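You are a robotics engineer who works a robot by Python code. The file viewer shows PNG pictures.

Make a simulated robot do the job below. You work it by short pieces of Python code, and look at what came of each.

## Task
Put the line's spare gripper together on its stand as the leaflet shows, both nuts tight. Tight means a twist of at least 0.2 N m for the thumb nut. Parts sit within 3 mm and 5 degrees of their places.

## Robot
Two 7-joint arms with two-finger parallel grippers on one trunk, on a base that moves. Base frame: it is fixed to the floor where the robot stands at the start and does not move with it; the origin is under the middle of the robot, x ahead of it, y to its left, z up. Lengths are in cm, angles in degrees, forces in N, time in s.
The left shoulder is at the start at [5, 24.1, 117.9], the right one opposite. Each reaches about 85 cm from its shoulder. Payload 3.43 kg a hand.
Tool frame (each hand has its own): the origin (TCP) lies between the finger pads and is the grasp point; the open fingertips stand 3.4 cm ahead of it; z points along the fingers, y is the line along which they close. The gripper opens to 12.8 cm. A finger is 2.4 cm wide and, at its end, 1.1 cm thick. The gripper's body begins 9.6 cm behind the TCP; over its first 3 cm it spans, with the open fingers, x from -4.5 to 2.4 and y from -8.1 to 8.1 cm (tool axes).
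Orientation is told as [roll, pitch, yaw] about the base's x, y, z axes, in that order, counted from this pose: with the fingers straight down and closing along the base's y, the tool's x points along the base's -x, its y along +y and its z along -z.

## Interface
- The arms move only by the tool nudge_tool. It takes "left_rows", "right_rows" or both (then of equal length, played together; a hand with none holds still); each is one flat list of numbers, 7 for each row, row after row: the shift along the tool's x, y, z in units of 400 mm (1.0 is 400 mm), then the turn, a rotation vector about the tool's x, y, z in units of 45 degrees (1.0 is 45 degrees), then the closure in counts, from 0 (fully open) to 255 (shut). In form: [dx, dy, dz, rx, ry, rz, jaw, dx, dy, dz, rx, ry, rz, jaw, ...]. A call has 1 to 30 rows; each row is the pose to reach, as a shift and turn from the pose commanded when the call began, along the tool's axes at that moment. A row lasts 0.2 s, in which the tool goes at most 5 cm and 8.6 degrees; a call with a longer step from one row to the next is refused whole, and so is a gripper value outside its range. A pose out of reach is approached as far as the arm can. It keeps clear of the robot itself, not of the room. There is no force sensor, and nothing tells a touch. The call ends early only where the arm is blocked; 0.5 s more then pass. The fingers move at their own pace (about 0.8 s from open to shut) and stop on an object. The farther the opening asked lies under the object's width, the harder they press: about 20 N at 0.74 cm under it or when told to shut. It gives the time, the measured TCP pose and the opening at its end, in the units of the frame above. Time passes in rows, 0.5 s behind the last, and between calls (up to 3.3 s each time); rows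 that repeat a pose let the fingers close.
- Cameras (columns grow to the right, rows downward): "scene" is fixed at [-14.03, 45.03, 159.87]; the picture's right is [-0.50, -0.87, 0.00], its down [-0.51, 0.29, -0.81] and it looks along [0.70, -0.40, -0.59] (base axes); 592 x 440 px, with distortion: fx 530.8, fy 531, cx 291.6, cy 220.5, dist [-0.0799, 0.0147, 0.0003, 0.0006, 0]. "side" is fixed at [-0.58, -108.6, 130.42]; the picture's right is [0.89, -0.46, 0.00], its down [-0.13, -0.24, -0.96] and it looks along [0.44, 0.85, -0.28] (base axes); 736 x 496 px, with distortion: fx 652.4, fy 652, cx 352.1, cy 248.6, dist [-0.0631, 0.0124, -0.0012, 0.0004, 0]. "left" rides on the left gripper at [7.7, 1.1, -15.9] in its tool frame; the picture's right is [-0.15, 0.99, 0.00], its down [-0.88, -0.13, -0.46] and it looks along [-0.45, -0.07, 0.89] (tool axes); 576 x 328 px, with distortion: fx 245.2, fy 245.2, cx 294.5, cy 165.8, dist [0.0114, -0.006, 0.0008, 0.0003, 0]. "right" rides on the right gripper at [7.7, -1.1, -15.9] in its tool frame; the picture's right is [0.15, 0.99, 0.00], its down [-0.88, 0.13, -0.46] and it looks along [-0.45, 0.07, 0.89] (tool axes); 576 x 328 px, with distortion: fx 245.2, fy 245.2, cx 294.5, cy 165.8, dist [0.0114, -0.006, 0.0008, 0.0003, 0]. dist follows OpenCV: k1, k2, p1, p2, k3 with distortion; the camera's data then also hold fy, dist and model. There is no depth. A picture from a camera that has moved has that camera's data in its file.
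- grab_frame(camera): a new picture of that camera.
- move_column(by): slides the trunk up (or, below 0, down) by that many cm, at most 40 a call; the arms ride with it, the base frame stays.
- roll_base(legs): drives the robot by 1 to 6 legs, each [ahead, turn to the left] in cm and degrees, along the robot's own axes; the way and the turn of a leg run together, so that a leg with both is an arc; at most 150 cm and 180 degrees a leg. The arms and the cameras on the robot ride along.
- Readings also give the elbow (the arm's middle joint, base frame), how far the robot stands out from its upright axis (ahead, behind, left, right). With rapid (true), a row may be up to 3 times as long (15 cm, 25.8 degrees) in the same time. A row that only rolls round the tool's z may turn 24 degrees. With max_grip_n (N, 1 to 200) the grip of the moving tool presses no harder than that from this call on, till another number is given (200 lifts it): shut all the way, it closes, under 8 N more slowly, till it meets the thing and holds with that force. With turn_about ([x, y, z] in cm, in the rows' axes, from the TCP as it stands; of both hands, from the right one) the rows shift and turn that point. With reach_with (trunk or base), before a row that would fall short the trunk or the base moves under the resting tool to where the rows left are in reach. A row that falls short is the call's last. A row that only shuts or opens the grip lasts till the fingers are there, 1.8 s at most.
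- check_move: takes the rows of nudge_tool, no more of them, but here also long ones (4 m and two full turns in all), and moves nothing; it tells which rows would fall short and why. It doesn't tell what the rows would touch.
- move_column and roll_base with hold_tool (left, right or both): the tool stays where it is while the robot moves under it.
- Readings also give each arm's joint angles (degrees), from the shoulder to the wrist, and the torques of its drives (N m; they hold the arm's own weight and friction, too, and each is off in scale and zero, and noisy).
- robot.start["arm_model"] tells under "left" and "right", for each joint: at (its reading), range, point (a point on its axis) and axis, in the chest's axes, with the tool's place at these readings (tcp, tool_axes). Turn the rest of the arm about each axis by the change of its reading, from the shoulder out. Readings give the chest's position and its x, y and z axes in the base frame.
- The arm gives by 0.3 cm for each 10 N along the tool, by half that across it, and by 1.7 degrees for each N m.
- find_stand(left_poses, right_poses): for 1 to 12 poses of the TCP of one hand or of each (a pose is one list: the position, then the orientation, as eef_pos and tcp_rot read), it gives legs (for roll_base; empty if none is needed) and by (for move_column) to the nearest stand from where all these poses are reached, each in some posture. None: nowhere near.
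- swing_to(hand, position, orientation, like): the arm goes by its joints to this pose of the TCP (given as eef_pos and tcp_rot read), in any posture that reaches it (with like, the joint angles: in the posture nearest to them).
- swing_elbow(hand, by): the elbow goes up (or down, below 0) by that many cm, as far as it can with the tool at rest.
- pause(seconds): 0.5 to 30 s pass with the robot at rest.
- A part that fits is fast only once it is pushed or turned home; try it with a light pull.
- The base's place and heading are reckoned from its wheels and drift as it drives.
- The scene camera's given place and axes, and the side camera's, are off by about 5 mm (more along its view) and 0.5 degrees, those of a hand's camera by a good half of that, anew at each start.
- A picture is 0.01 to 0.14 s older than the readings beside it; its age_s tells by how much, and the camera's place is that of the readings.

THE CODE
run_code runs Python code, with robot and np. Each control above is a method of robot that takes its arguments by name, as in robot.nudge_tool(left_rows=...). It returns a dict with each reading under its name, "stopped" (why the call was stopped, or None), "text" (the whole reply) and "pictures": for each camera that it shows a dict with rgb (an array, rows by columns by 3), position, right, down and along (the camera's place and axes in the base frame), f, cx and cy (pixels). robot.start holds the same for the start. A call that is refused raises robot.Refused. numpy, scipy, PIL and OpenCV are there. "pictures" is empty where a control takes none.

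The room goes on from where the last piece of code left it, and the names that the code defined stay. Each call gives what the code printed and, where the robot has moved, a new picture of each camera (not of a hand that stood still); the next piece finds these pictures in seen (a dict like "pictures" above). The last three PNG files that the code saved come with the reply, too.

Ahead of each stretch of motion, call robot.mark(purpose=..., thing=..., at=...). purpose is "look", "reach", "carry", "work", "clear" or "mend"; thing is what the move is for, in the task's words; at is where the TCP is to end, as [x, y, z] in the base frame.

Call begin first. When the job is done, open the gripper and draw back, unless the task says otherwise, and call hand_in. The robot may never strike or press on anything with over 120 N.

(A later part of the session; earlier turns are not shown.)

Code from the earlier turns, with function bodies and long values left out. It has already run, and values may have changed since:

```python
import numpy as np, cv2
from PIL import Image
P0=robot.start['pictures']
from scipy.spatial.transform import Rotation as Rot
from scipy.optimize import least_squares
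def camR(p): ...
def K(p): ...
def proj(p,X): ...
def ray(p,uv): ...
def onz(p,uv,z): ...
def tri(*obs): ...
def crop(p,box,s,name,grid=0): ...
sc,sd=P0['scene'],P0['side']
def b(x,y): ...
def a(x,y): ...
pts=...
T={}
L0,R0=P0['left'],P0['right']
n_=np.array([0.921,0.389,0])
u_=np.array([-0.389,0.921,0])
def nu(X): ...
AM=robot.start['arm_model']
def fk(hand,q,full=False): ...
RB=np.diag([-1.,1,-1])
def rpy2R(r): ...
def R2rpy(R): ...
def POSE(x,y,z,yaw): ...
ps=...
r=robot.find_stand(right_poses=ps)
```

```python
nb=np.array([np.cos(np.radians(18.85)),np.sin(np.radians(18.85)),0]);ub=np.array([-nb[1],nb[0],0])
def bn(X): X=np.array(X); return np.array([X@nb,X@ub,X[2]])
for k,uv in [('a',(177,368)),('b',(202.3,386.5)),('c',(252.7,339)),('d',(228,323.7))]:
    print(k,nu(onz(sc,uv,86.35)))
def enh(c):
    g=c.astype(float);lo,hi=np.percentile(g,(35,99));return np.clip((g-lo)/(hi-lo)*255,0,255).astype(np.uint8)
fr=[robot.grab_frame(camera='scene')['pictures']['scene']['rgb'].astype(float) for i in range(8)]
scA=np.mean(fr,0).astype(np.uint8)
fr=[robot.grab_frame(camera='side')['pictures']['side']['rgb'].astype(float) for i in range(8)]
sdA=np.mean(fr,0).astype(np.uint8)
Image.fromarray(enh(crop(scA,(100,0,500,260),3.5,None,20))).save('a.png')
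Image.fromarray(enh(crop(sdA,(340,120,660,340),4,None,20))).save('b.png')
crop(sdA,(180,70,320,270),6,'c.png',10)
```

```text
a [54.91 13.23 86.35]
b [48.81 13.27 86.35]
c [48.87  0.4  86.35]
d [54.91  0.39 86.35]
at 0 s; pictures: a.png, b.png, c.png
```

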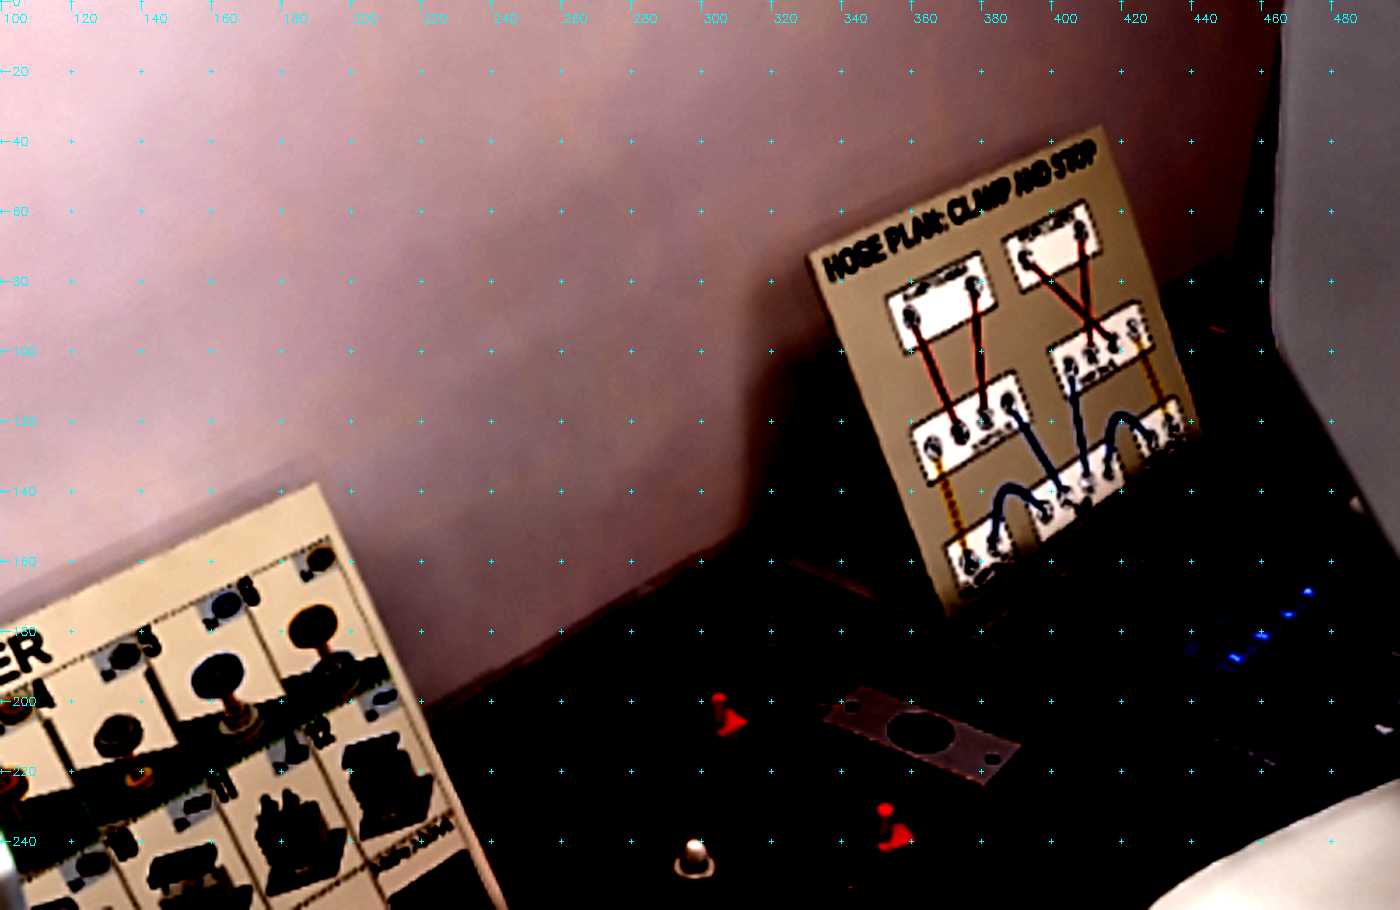

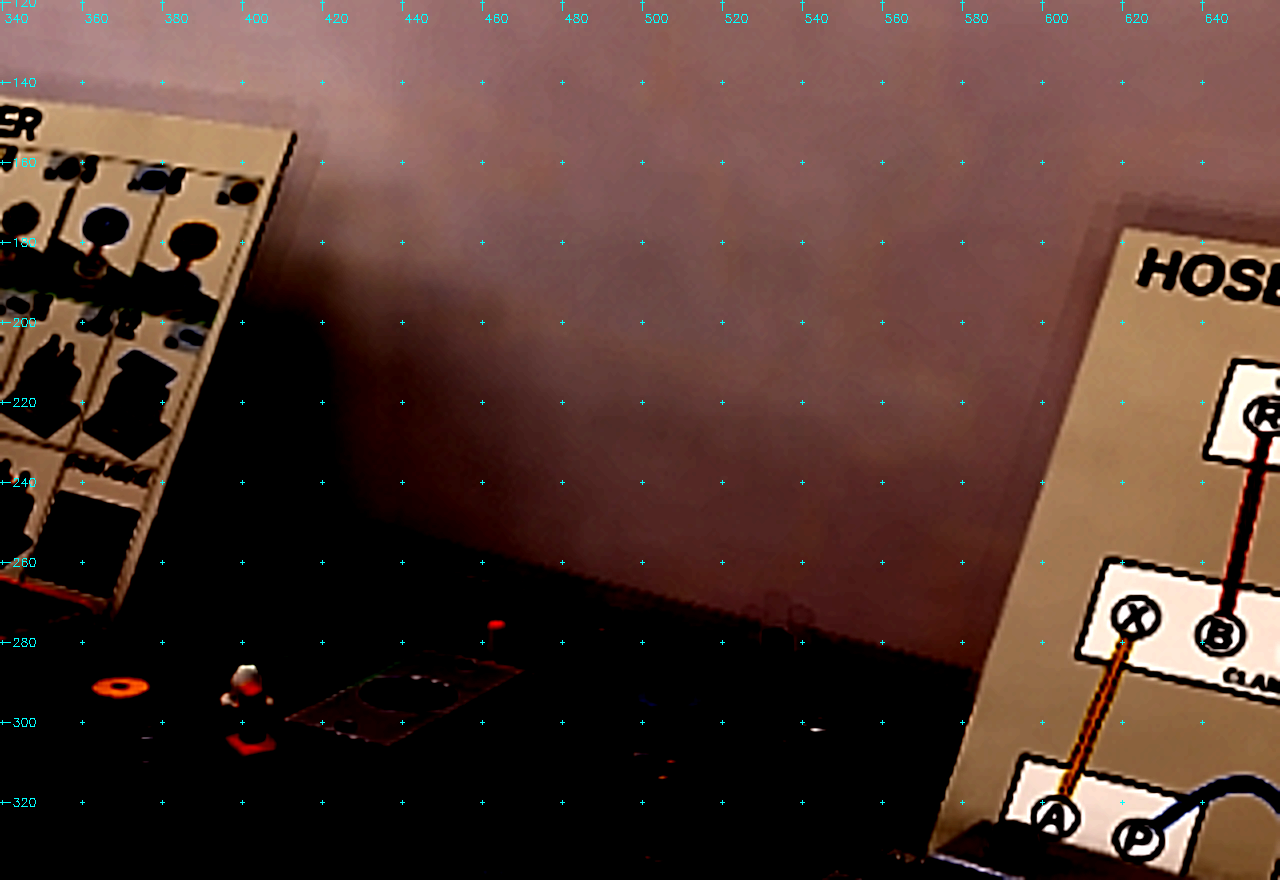

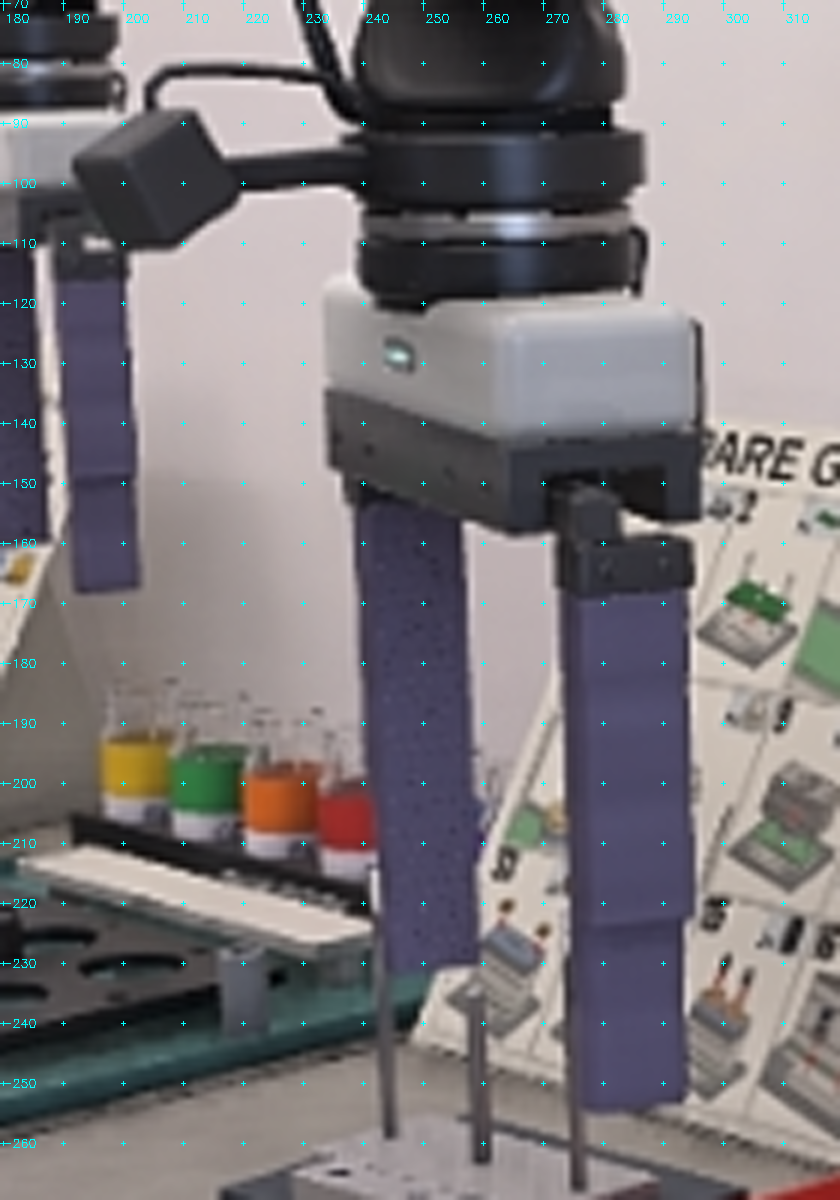

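```python
def warp(p,img,O,ex,ey,W,H,s):
    xs,ys=np.meshgrid(np.arange(W)*s,np.arange(H)*s)
    X=O+xs[...,None]*ex+ys[...,None]*ey
    uv=proj(p,X.reshape(-1,3)).reshape(H,W,2).astype(np.float32)
    return cv2.remap(img,uv[...,0],uv[...,1],cv2.INTER_CUBIC)
fr=[robot.grab_frame(camera='scene')['pictures']['scene']['rgb'].astype(np.float32) for i in range(20)]
scF=np.mean(fr,0)
fr=[robot.grab_frame(camera='side')['pictures']['side']['rgb'].astype(np.float32) for i in range(20)]
sdF=np.mean(fr,0)
def hp(a,s1=2,s2=12): return cv2.GaussianBlur(a,(0,0),s1)-cv2.GaussianBlur(a,(0,0),s2)
for d in np.arange(82,98,1.0):
    O=nb*d+ub*(-14)+np.array([0,0,126.])
    A=warp(sc,scF,O,-ub,np.array([0,0,-1.]),150,130,0.25);B=warp(sd,sdF,O,-ub,np.array([0,0,-1.]),150,130,0.25)
    out=[]
    for f in (lambda I:I.mean(2),lambda I:I[...,0]-I[...,2],lambda I:I[...,0]+I[...,2]-2*I[...,1]):
        x,y=hp(f(A))[15:-15,15:-15].ravel(),hp(f(B))[15:-15,15:-15].ravel();out.append(np.corrcoef(x,y)[0,1])
    print(d,np.array(out))
# rail corners in the right hand's picture
Rr=rpy2R(robot.start['right_tcp_rot']);pr=np.array(robot.start['right_eef_pos'])
for uv in [(125,194),(480,235),(87,240),(518,281)]:
    d=Rr.T@ray(R0,uv);o=Rr.T@(R0['position']-pr);print(o+d*(2.4-o[0])/d[0])
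```

```text
82.0 [ 0.49  0.08 -0.06]
83.0 [ 0.48  0.04 -0.07]
84.0 [0.44 0.12 0.02]
85.0 [0.4  0.32 0.23]
86.0 [0.27 0.53 0.44]
87.0 [0.12 0.37 0.3 ]
88.0 [0.03 0.1  0.09]
89.0 [0.07 0.05 0.04]
90.0 [0.06 0.07 0.06]
91.0 [0.05 0.05 0.07]
92.0 [0.11 0.04 0.09]
93.0 [0.2  0.04 0.06]
94.0 [0.21 0.03 0.02]
95.0 [0.18 0.05 0.03]
96.0 [0.15 0.08 0.05]
97.0 [0.11 0.11 0.04]
[ 2.4  -6.08 -9.11]
[ 2.4   6.43 -9.06]
[  2.4   -5.81 -11.16]
[  2.4    6.24 -11.  ]
at 0 s; pictures: none, as the robot has not moved
```

```python
robot.mark(purpose='reach',thing='parts of the spare gripper on the mat',at=[48.2,2.3,108.4])
r=robot.roll_base(legs=[[11.6,34]])
print(r['text'])
```

```text
time: 2.3
left_eef_pos: [14.29, 61.68, 110.14]
left_tcp_rot: [0.0, 0.1, 33.9]
left_gripper_width: 12.79
left_joint angles: [-1.7, 108.1, 16.5, 102.6, -68.9, 99.7, -162.7]
left_joint torques: [7.16, 12.93, 4.01, -1.1, 0.05, -0.05, -0.09]
left_elbow: [-13.27, 51.75, 128.19]
right_eef_pos: [47.66, 1.99, 108.49]
right_tcp_rot: [0.1, 0.0, 34.0]
right_gripper_width: 12.8
right_joint angles: [-17.3, 134.2, 40.1, 130.7, -48.0, 74.1, -122.9]
right_joint torques: [9.13, 6.32, 3.22, -3.0, -0.03, -0.04, 0.01]
right_elbow: [46.89, -27.21, 138.74]
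trunk travel left (down, up): [-35.0, 5.1]
robot x, y, heading: [10.29, 3.08, 33.9]
stands out: [40.4, 28.0, 60.0, 52.5]
chest position: [10.36, 3.09, 117.91]
chest axes: [[0.8303, 0.5573, -0.0002], [-0.5573, 0.8303, -0.0001], [0.0001, 0.0002, 1.0]]
at 2 s; pictures: scene, right, left, side
```

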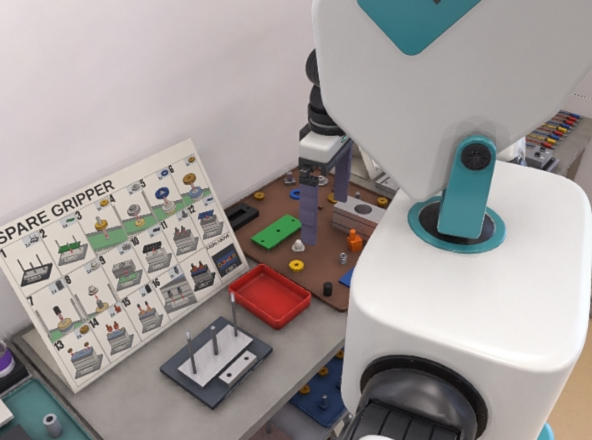

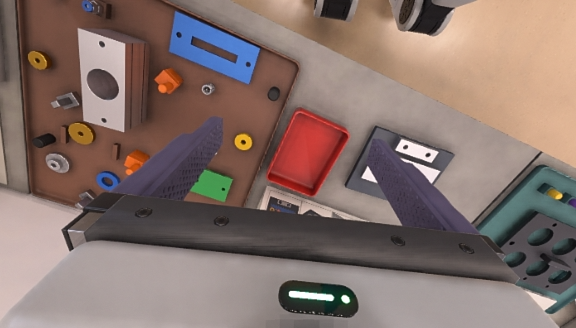

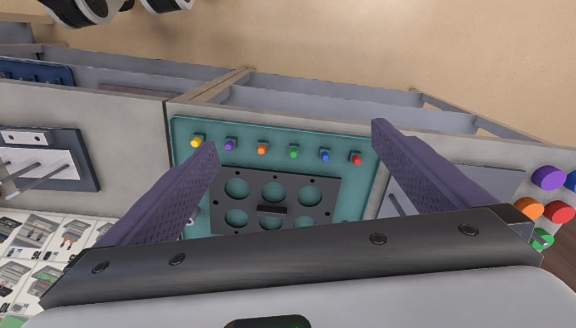

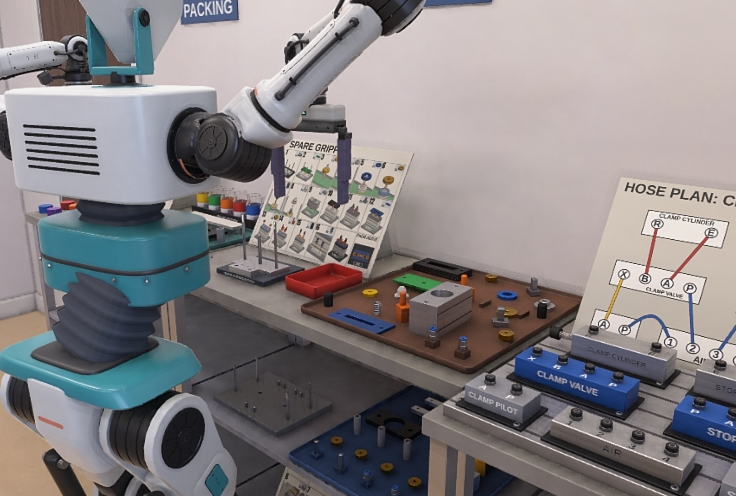

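```python
def avg(cam,n=12):
    ps=[robot.grab_frame(camera=cam)['pictures'][cam] for i in range(n)]
    p=dict(ps[0]);p['f32']=np.mean([q['rgb'].astype(np.float32) for q in ps],0);p['rgb']=np.clip(p['f32']+0.5,0,255).astype(np.uint8)
    p['allpos']=np.array([q['position'] for q in ps])
    return p
S1={c:avg(c) for c in ('scene','side','right','left')}
print(S1['right']['allpos'][:4],seen['right']['position'])
TR=np.array([78.95,15.29,110.59]);BR=np.array([64.86,10.28,84.49]);BL=np.array([50.65,50.3,84.62])
ex=(BR-BL)/np.linalg.norm(BR-BL);ey=(BR-TR)/np.linalg.norm(BR-TR);LO=TR-(BR-BL)
LEAF=(LO,ex,ey)
W=warp(S1['scene'],S1['scene']['f32'],LO-ex-ey,ex,ey,1780,1280,0.025)
W=W+1.0*(W-cv2.GaussianBlur(W,(0,0),7))
W=np.clip(W,0,255).astype(np.uint8)
Image.fromarray(W).save('a.png')
crop(S1['right'],(10,0,310,220),5,'b.png',20)
```

```text
[[ 41.87  -3.3  124.32]
 [ 41.87  -3.3  124.32]
 [ 41.87  -3.3  124.32]
 [ 41.87  -3.3  124.32]] [ 41.87  -3.3  124.32]
at 2 s; pictures: a.png, b.png
```

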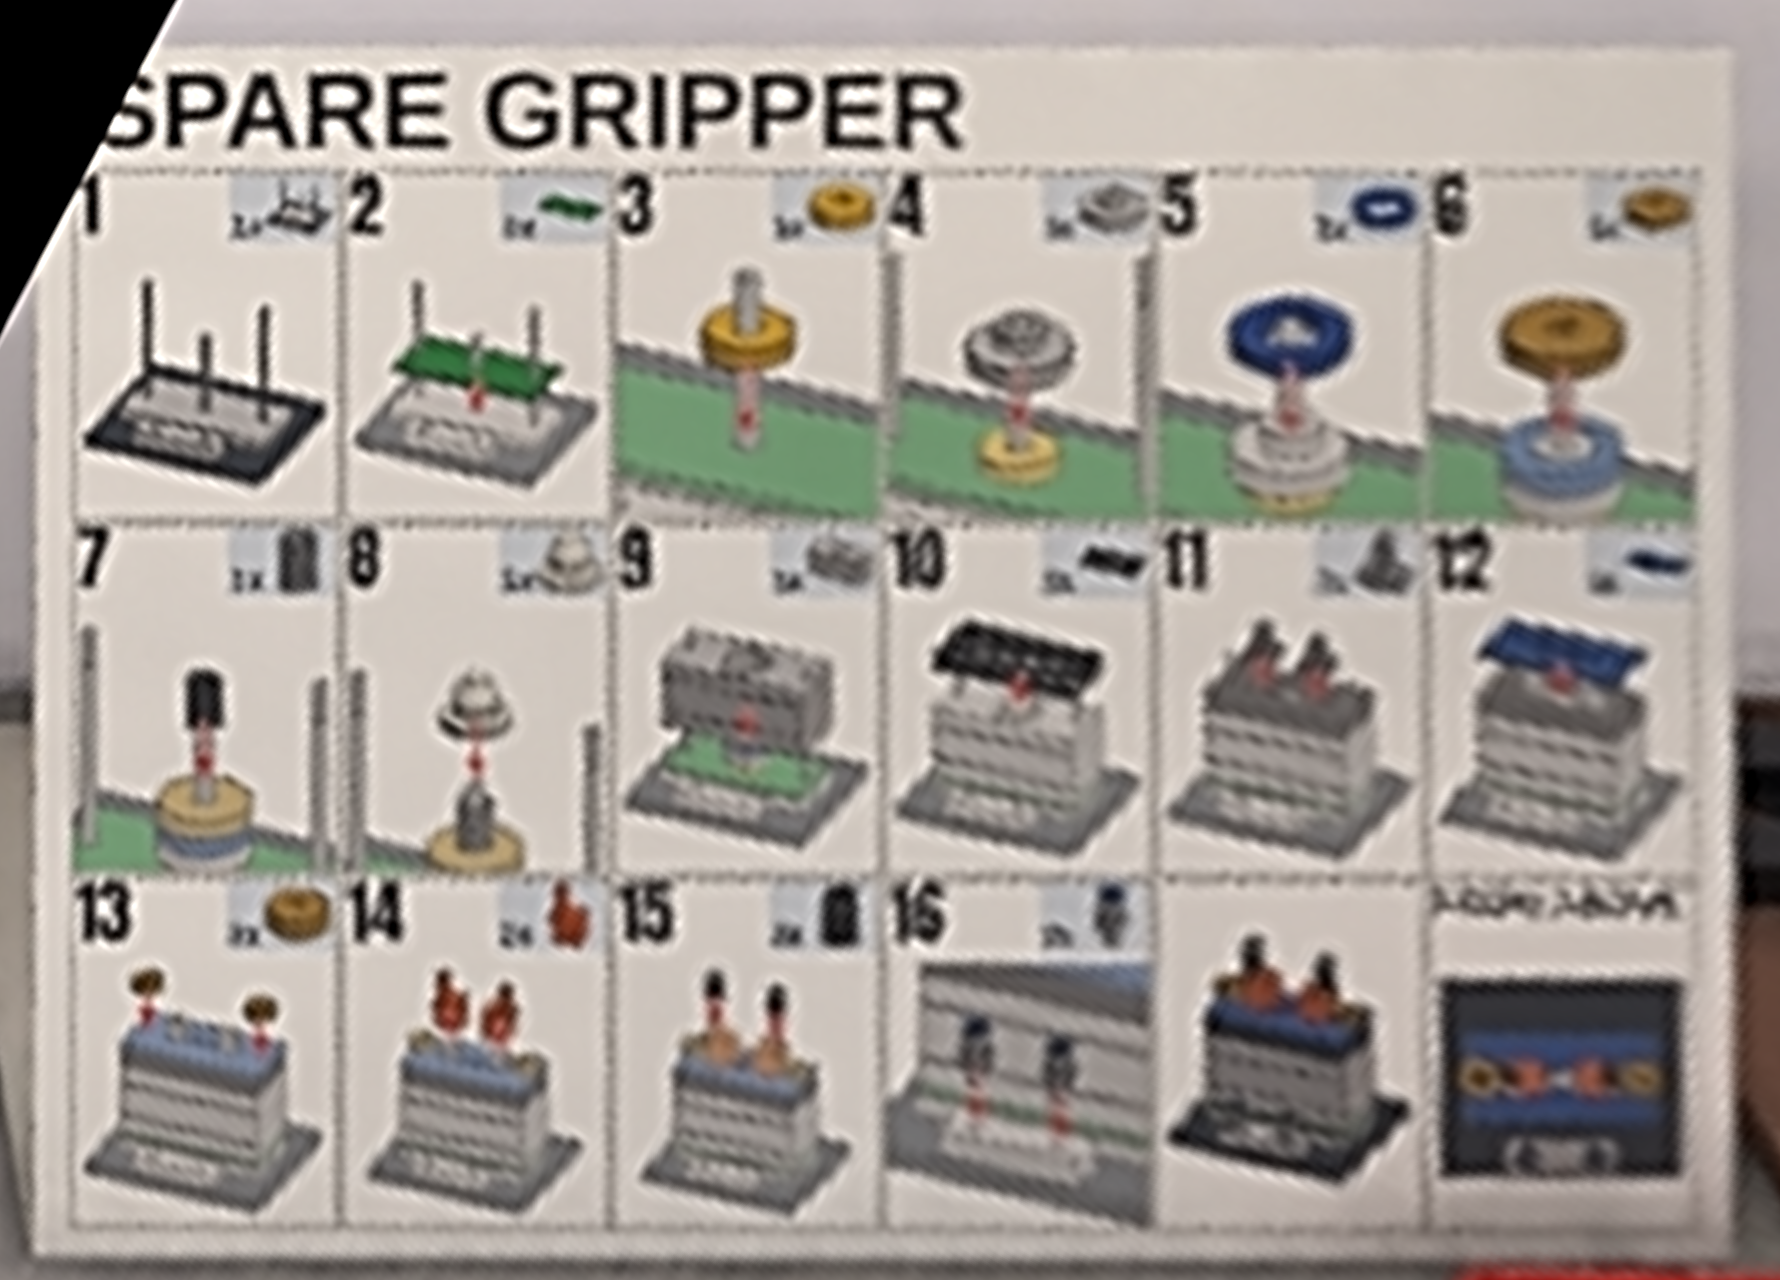

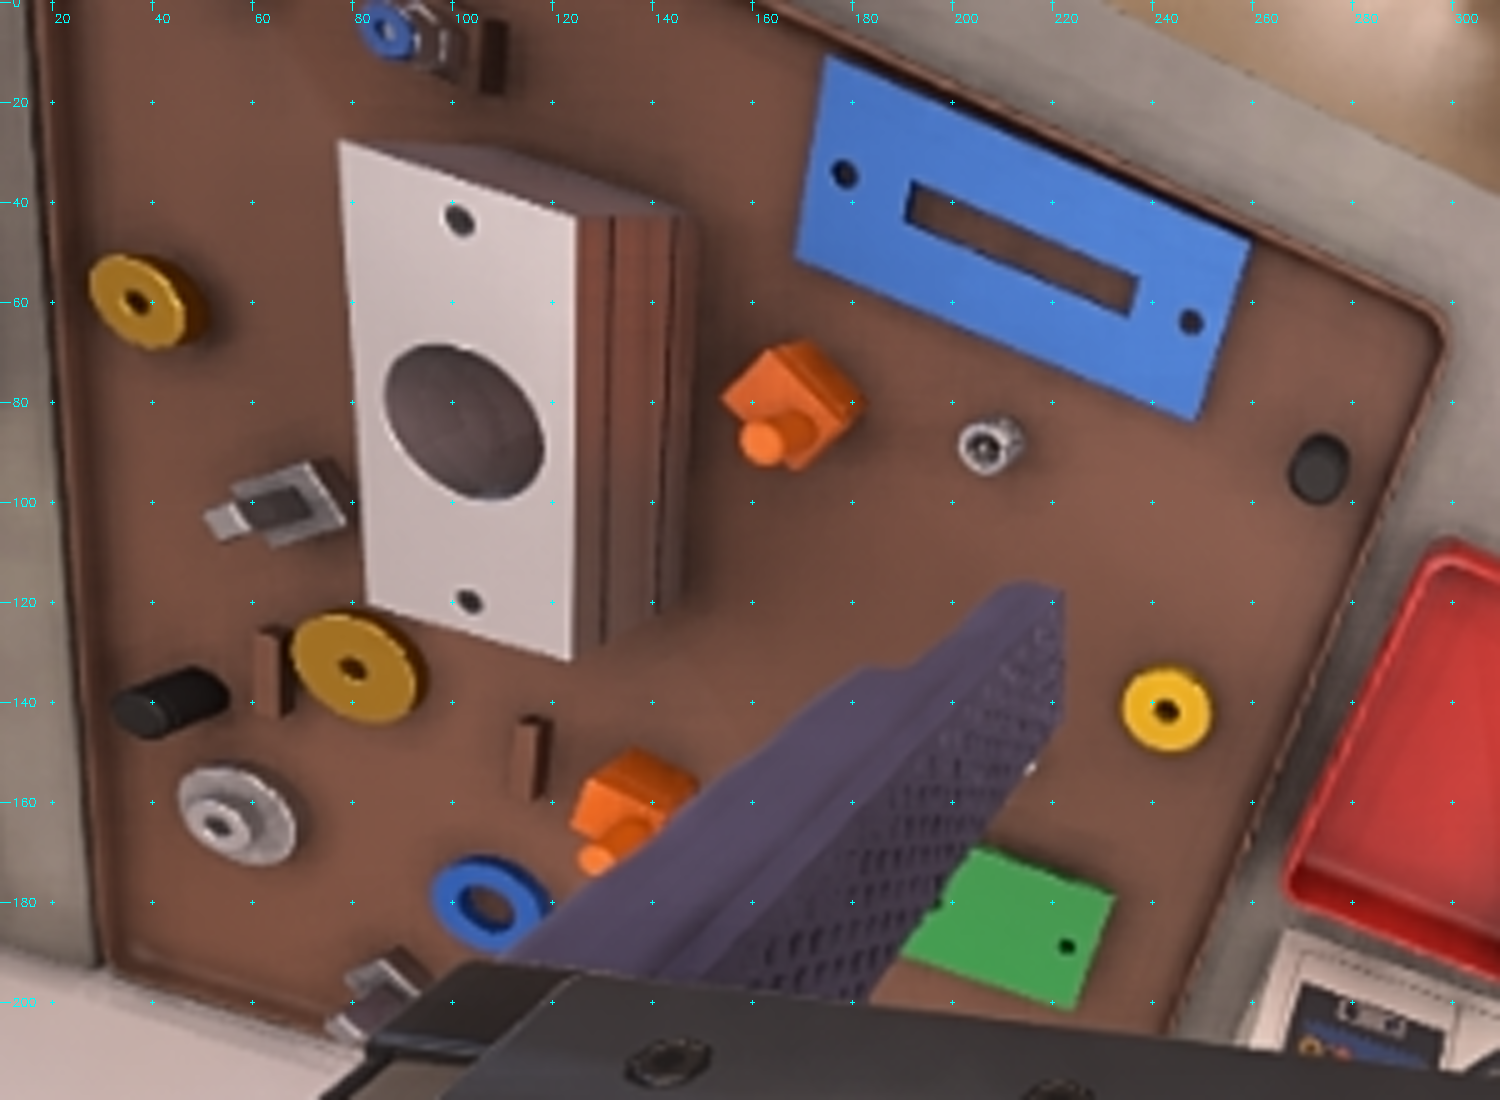

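```python
from scipy.ndimage import map_coordinates
def F32(p):
    return p['f32'] if 'f32' in p else p['rgb'].astype(np.float32)
def samp(img,uv):
    uv=np.asarray(uv,np.float32);sh=uv.shape[:-1]
    m=uv.reshape(-1,sh[-1],2) if len(sh)>1 else uv.reshape(1,-1,2)
    return np.stack([map_coordinates(img[...,c],[m[...,1],m[...,0]],order=3,mode='nearest',prefilter=False) for c in range(img.shape[2])],-1).reshape(*sh,-1)
from scipy.ndimage import spline_filter
def SPL(p):
    if 'spl' not in p:
        im=F32(p);p['spl']=np.stack([spline_filter(im[...,c],3) for c in range(3)],-1)
    return p['spl']
def projf(p,X):
    X=np.atleast_2d(X);Xc=(X-p['position'])@np.array([p['right'],p['down'],p['along']]).T
    x=Xc[:,0]/Xc[:,2];y=Xc[:,1]/Xc[:,2];k1,k2,p1,p2,k3=p['dist'];r2=x*x+y*y;g=1+k1*r2+k2*r2*r2
    return np.stack([p['f']*(x*g+2*p1*x*y+p2*(r2+2*x*x))+p['cx'],p['fy']*(y*g+p1*(r2+2*y*y)+2*p2*x*y)+p['cy']],1)
def edge_meas(p,uv,nrm,rng,w=None,pol=0):
    t=np.arange(-rng,rng+1e-6,0.1)
    pts=uv[:,None,:]+t[None,:,None]*nrm[:,None,:]
    d=samp(SPL(p),pts+0.4*nrm[:,None,:])-samp(SPL(p),pts-0.4*nrm[:,None,:])
    if w is None: g=np.linalg.norm(d,axis=2)
    else:
        g=d@np.array(w,float); g=np.abs(g) if pol==0 else g*pol
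    i=np.argmax(g*(1-0.25*(t/rng)**2),1)
    for k in range(8):
        ii=np.clip(i,1,len(t)-2);a=np.arange(len(i));i=np.where(g[a,ii+1]>g[a,ii],ii+1,np.where(g[a,ii-1]>g[a,ii],ii-1,ii))
    s=g[np.arange(len(i)),i];ok=(i>0)&(i<len(t)-1)
    H,W=p['rgb'].shape[:2];ok&=(uv[:,0]>2)&(uv[:,1]>2)&(uv[:,0]<W-3)&(uv[:,1]<H-3)
    return t[i],s,ok
def circ(c,r,n=40,a0=0,a1=360,R=np.eye(3)):
    a=np.radians(np.linspace(a0,a1,n,endpoint=False));e=np.stack([np.cos(a),np.sin(a),0*a],1);tn=np.stack([-np.sin(a),np.cos(a),0*a],1)
    return np.array(c)+r*e@R.T,tn@R.T
def seg(A,B,n=20,m=0.08):
    A=np.array(A,float);B=np.array(B,float);t=np.linspace(m,1-m,n)[:,None]
    return A+t*(B-A),np.tile((B-A)/np.linalg.norm(B-A),(n,1))
def Rz(a): return Rot.from_euler('z',a,degrees=True).as_matrix()
def rectc(c,yaw,L,Wd): return np.array(c)+np.array([[L,Wd,0],[-L,Wd,0],[-L,-Wd,0],[L,-Wd,0]])/2@Rz(yaw).T
def rect(c,yaw,L,Wd,n=(24,12),sides=(0,1,2,3)):
    C=rectc(c,yaw,L,Wd);return cat([seg(C[i],C[(i+1)%4],n[i%2]) for i in sides])
def cat(l): return np.vstack([a for a,b in l]),np.vstack([b for a,b in l])
def efit(views,model,x0,rngs=(3,2,1.5),minstr=8,w=None,pol=0,prior=None,fs=0.3,verbose=True):
    # views: list of pictures; model(x,i) -> 3D edge points and tangents for view i
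    x=np.array(x0,float)
    for rng in rngs:
        M=[]
        for i,p in enumerate(views):
            X,Tn=model(x,i);uv=projf(p,X);tt=projf(p,X+0.01*Tn)-uv;tt/=np.linalg.norm(tt,axis=1)[:,None]+1e-12
            nr=np.stack([tt[:,1],-tt[:,0]],1)
            o,s,ok=edge_meas(p,uv,nr,rng,w,pol);ok&=s>minstr
            if p.get('mask') is not None:
                H,W=p['mask'].shape;ok&=~p['mask'][np.clip(uv[:,1].round().astype(int),0,H-1),np.clip(uv[:,0].round().astype(int),0,W-1)]
            M.append((uv+o[:,None]*nr,nr,ok))
        def res(x):
            r=[(((projf(p,model(x,i)[0])-M[i][0])*M[i][1]).sum(1))[M[i][2]] for i,p in enumerate(views)]
            if prior is not None: r.append(np.atleast_1d(prior(x)))
            r.append((x-np.array(x0))*1e-3)
            return np.concatenate(r)
        sol=least_squares(res,x,loss='cauchy',f_scale=fs);x=sol.x
    r=res(x)[:-len(x)]
    if verbose: print('  fit',np.round(x,3),'n',[f"{m[2].sum()}/{len(m[2])}" for m in M],'med',np.round(np.median(np.abs(r)),2))
    efit.M=M
    return x
def over(p,Xs,s=8,pad=14,name=None,box=None,col=(0,255,255)):
    X=np.vstack([np.atleast_2d(x) for x in Xs]) if isinstance(Xs,list) else np.atleast_2d(Xs)
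    uv=projf(p,X);H,W=p['rgb'].shape[:2]
    if box is None: box=(max(0,int(uv[:,0].min()-pad)),max(0,int(uv[:,1].min()-pad)),min(W,int(uv[:,0].max()+pad)),min(H,int(uv[:,1].max()+pad)))
    c=crop(p,box,s,None)
    for u,v in uv: cv2.circle(c,(int((u-box[0]+0.5)*s),int((v-box[1]+0.5)*s)),1,col,-1)
    if name: Image.fromarray(c).save(name)
    return c
def mosaic(ims,name,W=1600):
    rows=[];cur=[];w=0
    for im in ims:
        if w+im.shape[1]>W and cur: rows.append(cur);cur=[];w=0
        cur.append(im);w+=im.shape[1]+4
    rows.append(cur);Wm=max(sum(i.shape[1]+4 for i in r) for r in rows)
    out=np.zeros((sum(max(i.shape[0] for i in r)+4 for r in rows),Wm,3),np.uint8);y=0
    for r in rows:
        x=0
        for im in r: out[y:y+im.shape[0],x:x+im.shape[1]]=im;x+=im.shape[1]+4
        y+=max(i.shape[0] for i in r)+4
    Image.fromarray(out).save(name)
# is the camera's pose free of the readings' noise?
for p,pos,rot in [(R0,robot.start['right_eef_pos'],robot.start['right_tcp_rot']),(S1['right'],r['right_eef_pos'],r['right_tcp_rot']),(L0,robot.start['left_eef_pos'],robot.start['left_tcp_rot']),(S1['left'],r['left_eef_pos'],r['left_tcp_rot'])]:
    Rt=rpy2R(rot);print(p['position'],pos,rot,Rt.T@(p['position']-np.array(pos)),np.round(camR(p)@Rt,4).tolist())
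R1=S1['right']
for k,X in T.items(): print(k,projf(R1,X)[0])
```

```text
[ 22.6  -22.9  124.32] [30.3, -21.68, 108.4] [0.1, 0.1, 0.0] [  7.73  -1.19 -15.91] [[0.1452, 0.9894, 0.0012], [-0.8788, 0.1296, -0.4592], [-0.4545, 0.0656, 0.8883]]
[ 41.87  -3.3  124.32] [47.66, 1.99, 108.49] [0.1, 0.0, 34.0] [  7.76  -1.12 -15.83] [[0.1421, 0.9899, -0.0009], [-0.8804, 0.126, -0.4572], [-0.4524, 0.0657, 0.8894]]
[ 28.15  47.61 126.07] [35.87, 46.36, 110.03] [0.0, 0.0, -0.1] [  7.72   1.24 -16.04] [[-0.1458, 0.9893, -0.0005], [-0.881, -0.1301, -0.4549], [-0.4501, -0.0659, 0.8905]]
[  7.25  58.45 126.08] [14.29, 61.68, 110.14] [0.0, 0.1, 33.9] [  7.67   1.25 -15.93] [[-0.1462, 0.9893, -0.0007], [-0.879, -0.1302, -0.4586], [-0.4538, -0.0664, 0.8886]]
rodL base [427.96 189.65]
rodC base [402.91 181.28]
rodR base [376.41 172.98]
rodC top [419.15 203.32]
rodL top [464.52 229.35]
stand FL [457.47 160.93]
stand FR [379.29 134.14]
stand BR [347.12 193.97]
port L [430.7  161.92]
port R [408.23 154.02]
yellow [242.93 149.12]
green c [195.29 187.58]
green L [222.97 196.58]
blue ring [105.04 189.43]
nut1 [141.43 227.75]
nut2 [33.54 68.05]
body h1 [101.27 128.89]
body h2 [98.38 52.34]
bore [99.38 93.08]
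cover hL [247.61  70.96]
cover hR [177.13  41.76]
blk hR [174.2  230.12]
cap1 top [273.65 102.62]
cap2 top [ 34.66 151.3 ]
fit1 [82.82 13.27]
fit2 [30.9  -8.58]
orange1 top [159.83  96.76]
orange2 top [126.92 180.79]
jaw1 top [ 76.15 214.2 ]
jaw2 top [ 51.11 112.18]
piston [ 50.24 173.56]
brass [ 77.65 141.02]
spring [205.12  97.76]
cone [205.56 160.99]
at 2 s; pictures: none, as the robot has not moved
```

```python
SC0=dict(sc);SC0['f32']=scF;SC0['rgb']=np.clip(scF+.5,0,255).astype(np.uint8)
SD0=dict(sd);SD0['f32']=sdF;SD0['rgb']=np.clip(sdF+.5,0,255).astype(np.uint8)
SC1,SD1,L1=S1['scene'],S1['side'],S1['left']
def mcirc(p,uv0,z,r,rngs=(2.5,1.5,1.2),a=(0,360),fixr=0,**kw):
    c=onz(p,uv0,z)
    x=efit([p],lambda x,i:circ([x[0],x[1],z],x[2],40,*a),[c[0],c[1],r],rngs,prior=(lambda x:(x[2]-r)*(fixr if fixr else 1.0)),verbose=False,**kw)
    return projf(p,[x[0],x[1],z])[0],x
def rb(x,y): return (10+x/5-0.5,y/5-0.5)
init_R1={'yellow':rb(1167,710),'green L':rb(1067,946),'blue ring':rb(487,903),'nut2':rb(138,301),'body h1':rb(470,601),'body h2':rb(460,220),'bore':rb(464,421),
'cover hL':rb(1191,322),'cover hR':rb(845,174),'orange1 top':rb(762,444),'orange2 top':rb(596,859),'piston':rb(219,826),'brass':rb(353,668),'port L':(430.5,154),'port R':(407.5,146),'fit1':rb(388,30)}
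rad={'yellow':1.45,'green L':.3,'green c':.4,'blue ring':1.0,'nut2':.35,'nut1':.35,'body h1':.35,'body h2':.35,'bore':2.0,'cover hL':.35,'cover hR':.35,'orange1 top':.5,'orange2 top':.5,'piston':.4,'brass':.4,'port L':.4,'port R':.4,'fit1':.6}
rad['yellow']=0.4
OBS=[] # (view name, point name, uv)
VIEWS={'SC':SC0,'SD':SD0,'R1':R1}
ims=[]
for k,uv0 in init_R1.items():
    uv,x=mcirc(R1,uv0,T[k][2],rad[k]);OBS.append(('R1',k,uv));ims.append(over(R1,circ([x[0],x[1],T[k][2]],x[2])[0],s=6,pad=6));print(k,uv,x[2])
for vn,j in (('SC',0),('SD',1)):
    p=VIEWS[vn]
    for k in rad:
        if k in ('fit1',): OBS.append((vn,k,np.array(pts[k][j])));continue
        if vn=='SD' and k not in('bore',): OBS.append((vn,k,np.array(pts[k][j])));continue
        uv,x=mcirc(p,pts[k][j],T[k][2],rad[k],rngs=(1.5,1.2));OBS.append((vn,k,uv));ims.append(over(p,circ([x[0],x[1],T[k][2]],x[2])[0],s=6,pad=6));print(vn,k,uv-pts[k][j],x[2])
mosaic(ims,'a.png')
crop(R1,(335,110,475,215),9,'b.png',10)
```

```text
yellow [242.91 141.78] 0.41693654097581984
green L [222.9  188.92] 0.3010147260275901
blue ring [106.88 181.3 ] 0.9919263170194189
nut2 [36.98 60.  ] 0.3196025134113354
body h1 [103.46 119.83] 0.3265979841477065
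body h2 [101.45  43.66] 0.3361968155055123
bore [102.5   84.32] 1.9733239639272397
cover hL [247.77  64.05] 0.3499809381088049
cover hR [178.5   34.41] 0.34893762897348013
orange1 top [161.84  88.34] 0.553178954424863
orange2 top [128.83 171.66] 0.5355861087877215
piston [ 53.   164.75] 0.393464273964358
brass [ 80.17 133.27] 0.3910031261558599
port L [427.53 154.56] 0.3857321487473024
port R [405.13 146.65] 0.38563501112898685
fit1 [86.41  5.28] 0.6017023235117483
SC yellow [-0.02  0.39] 0.3881158974592597
SC green L [-0.01  0.06] 0.31902536740870374
SC green c [0.08 0.19] 0.3992781000156915
SC blue ring [0.06 0.31] 0.9500924088106815
SC nut2 [ 0.18 -0.06] 0.331259222623657
SC nut1 [0.16 0.43] 0.3335645137013055
SC body h1 [0.15 0.11] 0.3430036071525996
SC body h2 [0.11 0.1 ] 0.3389176936951353
SC bore [-0.01  0.22] 2.0046319108049713
SC cover hL [0.13 0.37] 0.2954035994108586
SC cover hR [0.16 0.16] 0.28740722110445965
SC orange1 top [0.19 0.7 ] 0.6171763821966235
SC orange2 top [-0.07  0.31] 0.5642971101485696
SC piston [ 0.37 -0.21] 0.3234415046520685
SC brass [-0.14 -0.03] 0.005362957724380682
SC port L [0.03 0.14] 0.3869363595481679
SC port R [-0.07  0.19] 0.3577350486237973
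SD bore [0.   0.32] 2.0117694619091764
at 2 s; pictures: a.png, b.png
```

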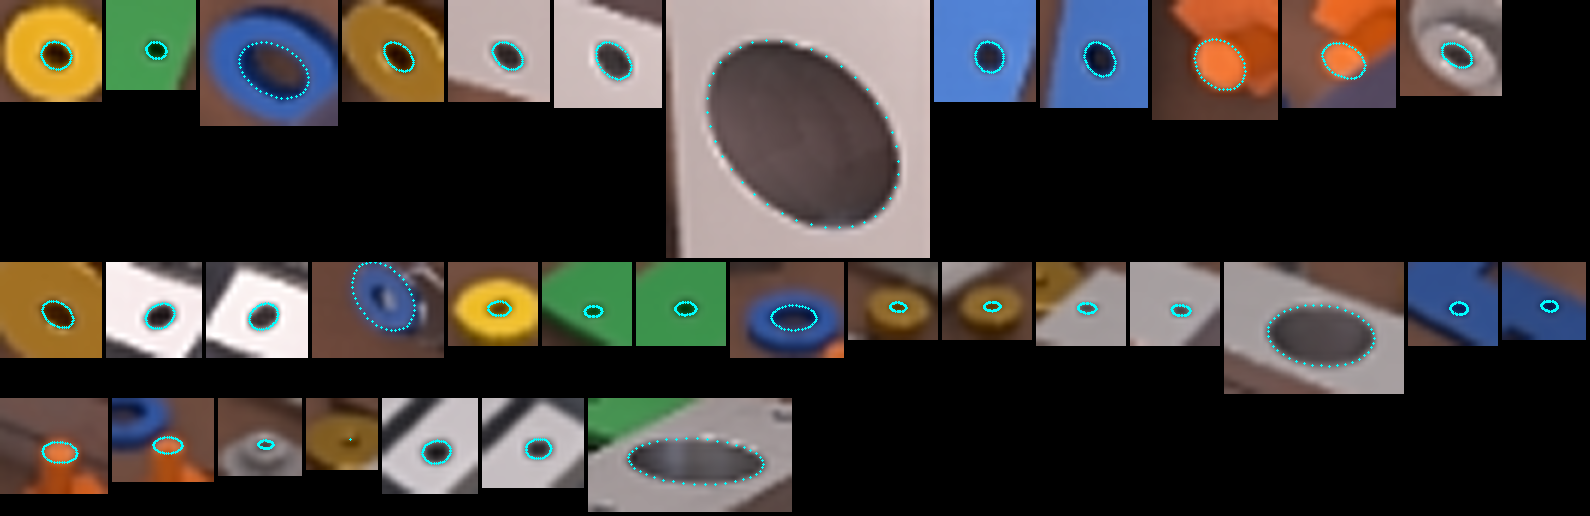

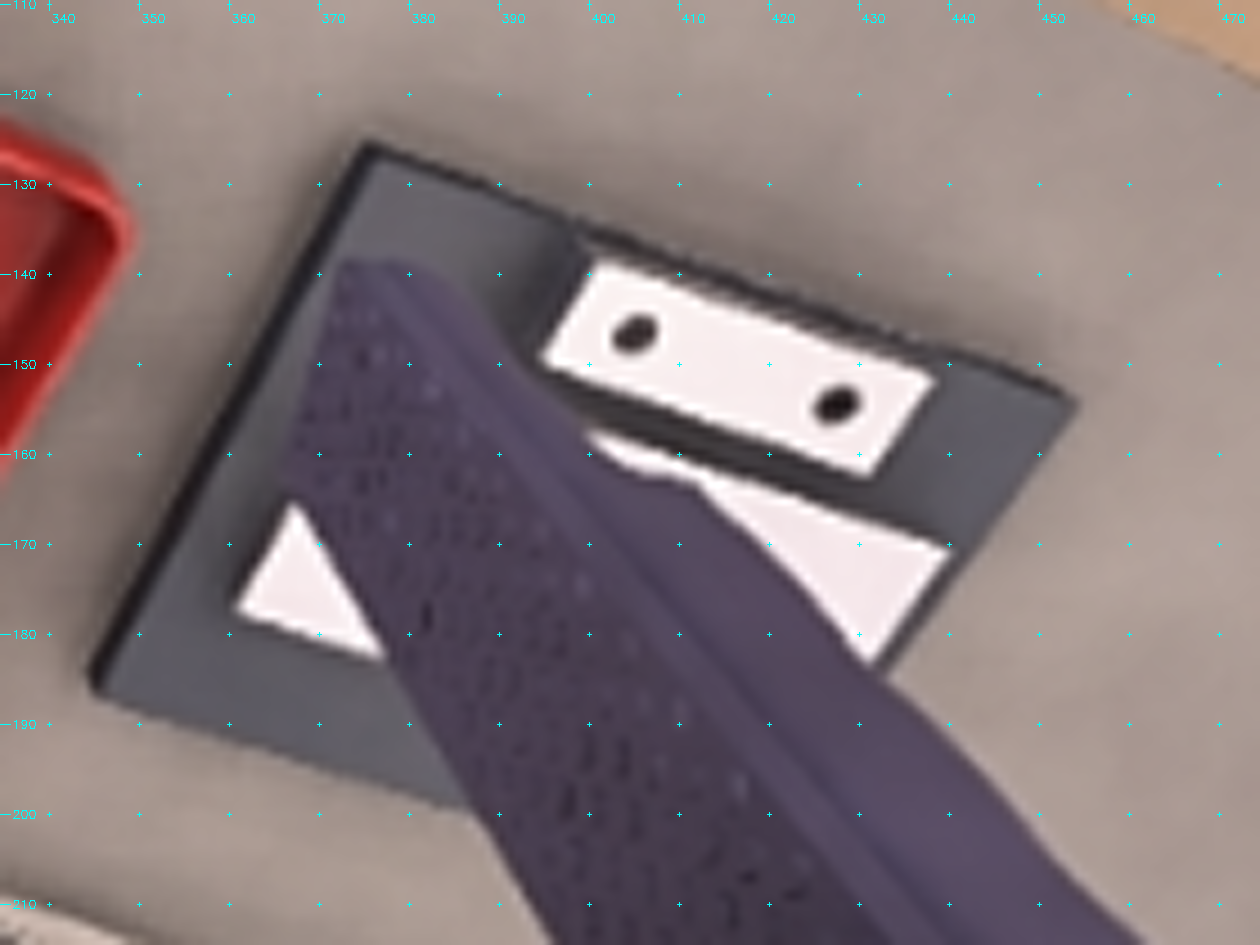

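```python
def camcorr(p,d):
    q=dict(p);R=camR(p) # rows
    q['position']=np.array(p['position'])+R.T@d[:3]
    Rn=(R.T@Rot.from_rotvec(np.radians(d[3:6])).as_matrix()).T
    q['right'],q['down'],q['along']=Rn;return q
def odo(p,o):
    q=dict(p);Rr=Rz(o[2]);c=np.array([10.,3,0])
    q['position']=Rr@(p['position']-c)+c+np.array([o[0],o[1],0])
    for k in('right','down','along'): q[k]=Rr@p[k]
    return q
CAL={'R':np.zeros(6),'SC':np.zeros(6),'SD':np.zeros(6),'odo':np.zeros(3)}
PT={k:v.copy() for k,v in T.items()}
SAMEZ=[('body h1','body h2'),('body h1','bore'),('cover hL','cover hR'),('port L','port R'),('green L','green c'),('orange1 top','orange2 top'),('nut1','nut2'),('rodL base','rodR base'),('rodL base','rodC base'),('fit1','fit2'),('cap1 top','cap2 top'),('jaw1 top','jaw2 top')]
EXTRA=[]
def cam(p,kind,C=None):
    C=C or CAL
    if kind in('SC','SD'): return odo(camcorr(p,C[kind]),C['odo'])
    return camcorr(p,C['R'])
def BA(verbose=True):
    names=sorted({k for v,k,uv in OBS});hv=[v for v in VIEWS if v[0]=='R']
    x0=np.concatenate([CAL['R'],CAL['SC'],CAL['SD'],CAL['odo'],np.zeros(6*len(hv))]+[PT[k] for k in names])
    idx={k:i for i,k in enumerate(names)};byv={}
    for v,k,uv in OBS: byv.setdefault(v,[]).append((idx[k],uv))
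    byv={v:(np.array([a for a,b in l]),np.array([b for a,b in l])) for v,l in byv.items()}
    def unpack(x):
        C={'R':x[:6],'SC':x[6:12],'SD':x[12:18],'odo':x[18:21]};pv=x[21:21+6*len(hv)].reshape(-1,6);P=x[21+6*len(hv):].reshape(-1,3);return C,pv,P
    def res(x,rep=False):
        C,pv,P=unpack(x);r=[]
        for v,(ii,uv) in byv.items():
            if v[0]=='R': q=cam(camcorr(VIEWS[v],pv[hv.index(v)]),'R',C);s=0.15
            else: q=cam(VIEWS[v],v[:2],C);s=0.25 if v[:2]=='SC' else 0.35
            e=projf(q,P[ii])-uv;r.append(e.ravel()/s)
            if rep: print(v,'rms',np.sqrt((e**2).mean()).round(2),'pv',pv[hv.index(v)] if v[0]=='R' else '',[(names[i],np.round(ee,1).tolist()) for i,ee in zip(ii,e) if np.abs(ee).max()>3*s])
        r+= [C['R']/np.array([.3,.3,.3,.3,.3,.3]),C['SC']/np.array([.5,.5,.9,.5,.5,.5]),C['SD']/np.array([.5,.5,.9,.5,.5,.5]),C['odo']/np.array([.7,.7,.5]),(pv/np.array([.03,.03,.03,.05,.05,.05])).ravel()]
        r.append(np.array([(P[idx[a],2]-P[idx[b],2])/0.02 for a,b in SAMEZ if a in idx and b in idx]))
        for f in EXTRA: r.append(np.atleast_1d(f(C,{k:P[i] for k,i in idx.items()})))
        r.append((P.ravel()-x0[21+6*len(hv):])*1e-2)
        return np.concatenate(r)
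    sol=least_squares(res,x0,loss='soft_l1',f_scale=2.0);C,pv,P=unpack(sol.x)
    for k in C: CAL[k]=C[k].copy()
    for k,i in idx.items(): PT[k]=P[i].copy()
    BA.pv={v:pv[i] for i,v in enumerate(hv)}
    if verbose:
        res(sol.x,True);cov=np.linalg.inv(sol.jac.T@sol.jac);sg=np.sqrt(np.diag(cov))
        print({k:np.round(v,3).tolist() for k,v in CAL.items()});print('sigma R',sg[:6])
OBS=[o for o in OBS if not(o[0]=='SC' and o[1] in('brass','piston'))]
have={(v,k) for v,k,uv in OBS}
for k in pts:
    for vn,j in (('SC',0),('SD',1)):
        if (vn,k) not in have: OBS.append((vn,k,np.array(pts[k][j])))
OBS+=[('R1','stand FL',np.array([454,154.4])),('R1','stand FR',np.array([376.5,126.7])),('R1','stand BR',np.array([346,186.5]))]
BA()
for k,v in PT.items(): print(k,v,nu(v))
```

```text
R1 rms 0.04 pv [-0.  0. -0.  0. -0. -0.] []
SC rms 0.15 pv  []
SD rms 0.24 pv  []
{'R': [-0.003, 0.232, -0.319, 0.062, -0.079, -0.041], 'SC': [0.048, 0.592, 0.866, 0.145, 0.217, 0.054], 'SD': [0.04, 0.482, 0.004, -0.28, -0.103, 0.142], 'odo': [-0.274, -0.22, -0.078]}
sigma R [0.28 0.3  0.31 0.19 0.17 0.24]
rodL base [43.13 30.47 85.57] [51.57 11.28 85.57]
rodC base [45.07 25.67 85.57] [51.5   6.11 85.57]
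rodR base [47.17 20.81 85.57] [51.54  0.81 85.57]
rodC top [45.2  25.58 92.25] [51.58  5.98 92.25]
rodL top [43.01 30.47 96.19] [51.46 11.34 96.19]
stand FL [36.24 30.32 84.42] [45.17 13.83 84.42]
stand FR [42.27 16.01 84.37] [45.16 -1.7  84.37]
stand BR [53.85 20.93 84.57] [57.74 -1.67 84.57]
port L [39.55 25.68 86.01] [46.42  8.27 86.01]
port R [41.25 21.61 86.01] [46.4   3.86 86.01]
yellow [59.78  0.73 84.4 ] [ 55.34 -22.58  84.4 ]
green c [71.5  -1.3  85.02] [ 65.35 -29.01  85.02]
green L [69.82  3.63 85.02] [ 65.72 -23.82  85.02]
blue ring [ 83.54 -13.57  84.41] [ 71.67 -45.    84.41]
nut1 [86.83 -4.29 85.02] [ 78.3  -37.73  85.02]
nut2 [ 69.51 -29.77  85.02] [ 52.44 -54.46  85.02]
body h1 [ 68.26 -16.88  89.73] [ 56.3  -42.1   89.73]
body h2 [ 58.71 -21.13  89.73] [ 45.85 -42.31  89.73]
bore [ 63.5  -19.01  89.73] [ 51.08 -42.21  89.73]
cover hL [49.12 -6.33 84.19] [ 42.78 -24.94  84.19]
cover hR [ 52.7  -16.18  84.19] [ 42.24 -35.41  84.19]
blk hR [82.72  0.89 85.4 ] [ 76.53 -31.36  85.4 ]
cap1 top [49.7  -0.61 86.21] [ 45.53 -19.9   86.21]
cap2 top [ 82.14 -24.81  86.21] [ 66.   -54.8   86.21]
fit1 [ 57.   -25.8   86.97] [ 42.46 -45.94  86.97]
fit2 [ 59.01 -31.49  86.96] [ 42.1  -51.96  86.96]
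orange1 top [ 59.   -13.04  88.77] [ 49.27 -34.96  88.77]
orange2 top [ 74.81 -10.53  88.78] [ 64.81 -38.8   88.78]
jaw1 top [ 89.44 -14.66  87.12] [ 76.67 -48.29  87.12]
jaw2 top [ 72.72 -24.41  87.12] [ 57.48 -50.77  87.12]
piston [ 85.69 -21.89  85.35] [ 70.4  -53.49  85.35]
brass [ 77.19 -20.91  84.5 ] [ 62.96 -49.28  84.5 ]
spring [56.09 -8.7  85.98] [ 48.27 -29.84  85.98]
cone [65.17 -2.88 85.81] [ 58.9  -28.    85.81]
at 2 s; pictures: none, as the robot has not moved
```

```python
az=np.radians(8.33);tl=np.radians(27.23)
m_r=np.array([np.sin(az),np.cos(az),0]);m_a=np.array([-np.sin(tl)*np.cos(az),np.sin(tl)*np.sin(az),np.cos(tl)]);m_d=np.cross(m_a,m_r)
MR=np.array([m_r,m_d,m_a]);MP=np.array([7.73,-1.14,-15.9]);print(MR)
def toolpose(p):
    Rt=camR(p).T@MR; return np.array(p['position'])-Rt@MP,Rt
def toolcam(p,C=None):
    q=dict(p);q['position']=MP.copy();q['right'],q['down'],q['along']=MR
    return camcorr(q,(C or CAL)['R'])
print(toolpose(R1)[0],R2rpy(toolpose(R1)[1]),toolpose(R0)[0],R2rpy(toolpose(R0)[1]))
def fingermodel(w):
    l=[]
    for s in(1,-1):
        y=s*w/2
        l+=[seg([1.2,y,3.4],[-1.2,y,3.4],10,0),seg([1.2,y,3.4],[1.2,y,-3],14,0),seg([-1.2,y,3.4],[-1.2,y,-3],14,0),seg([1.2,y,3.4],[1.2,y+s*1.1,3.4],5,0),seg([1.2,y+s*1.1,3.4],[1.2,y+s*1.1,0],8,0)]
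    return cat(l)[0]
ims=[]
for p in (R1,R0):
    q=toolcam(p,{'R':np.zeros(6)})
    ims+=[over(q,fingermodel(12.8),s=9,box=(165,105,240,195)),over(q,fingermodel(12.8),s=9,box=(355,125,430,215))]
mosaic(ims[:2],'a.png');mosaic(ims[2:],'b.png')
```

```text
[[ 0.14  0.99  0.  ]
 [-0.88  0.13 -0.46]
 [-0.45  0.07  0.89]]
[ 47.63   1.98 108.42] [ 0.15  0.03 33.84] [ 30.33 -21.74 108.42] [ 0.05 -0.01  0.02]
at 2 s; pictures: a.png, b.png
```

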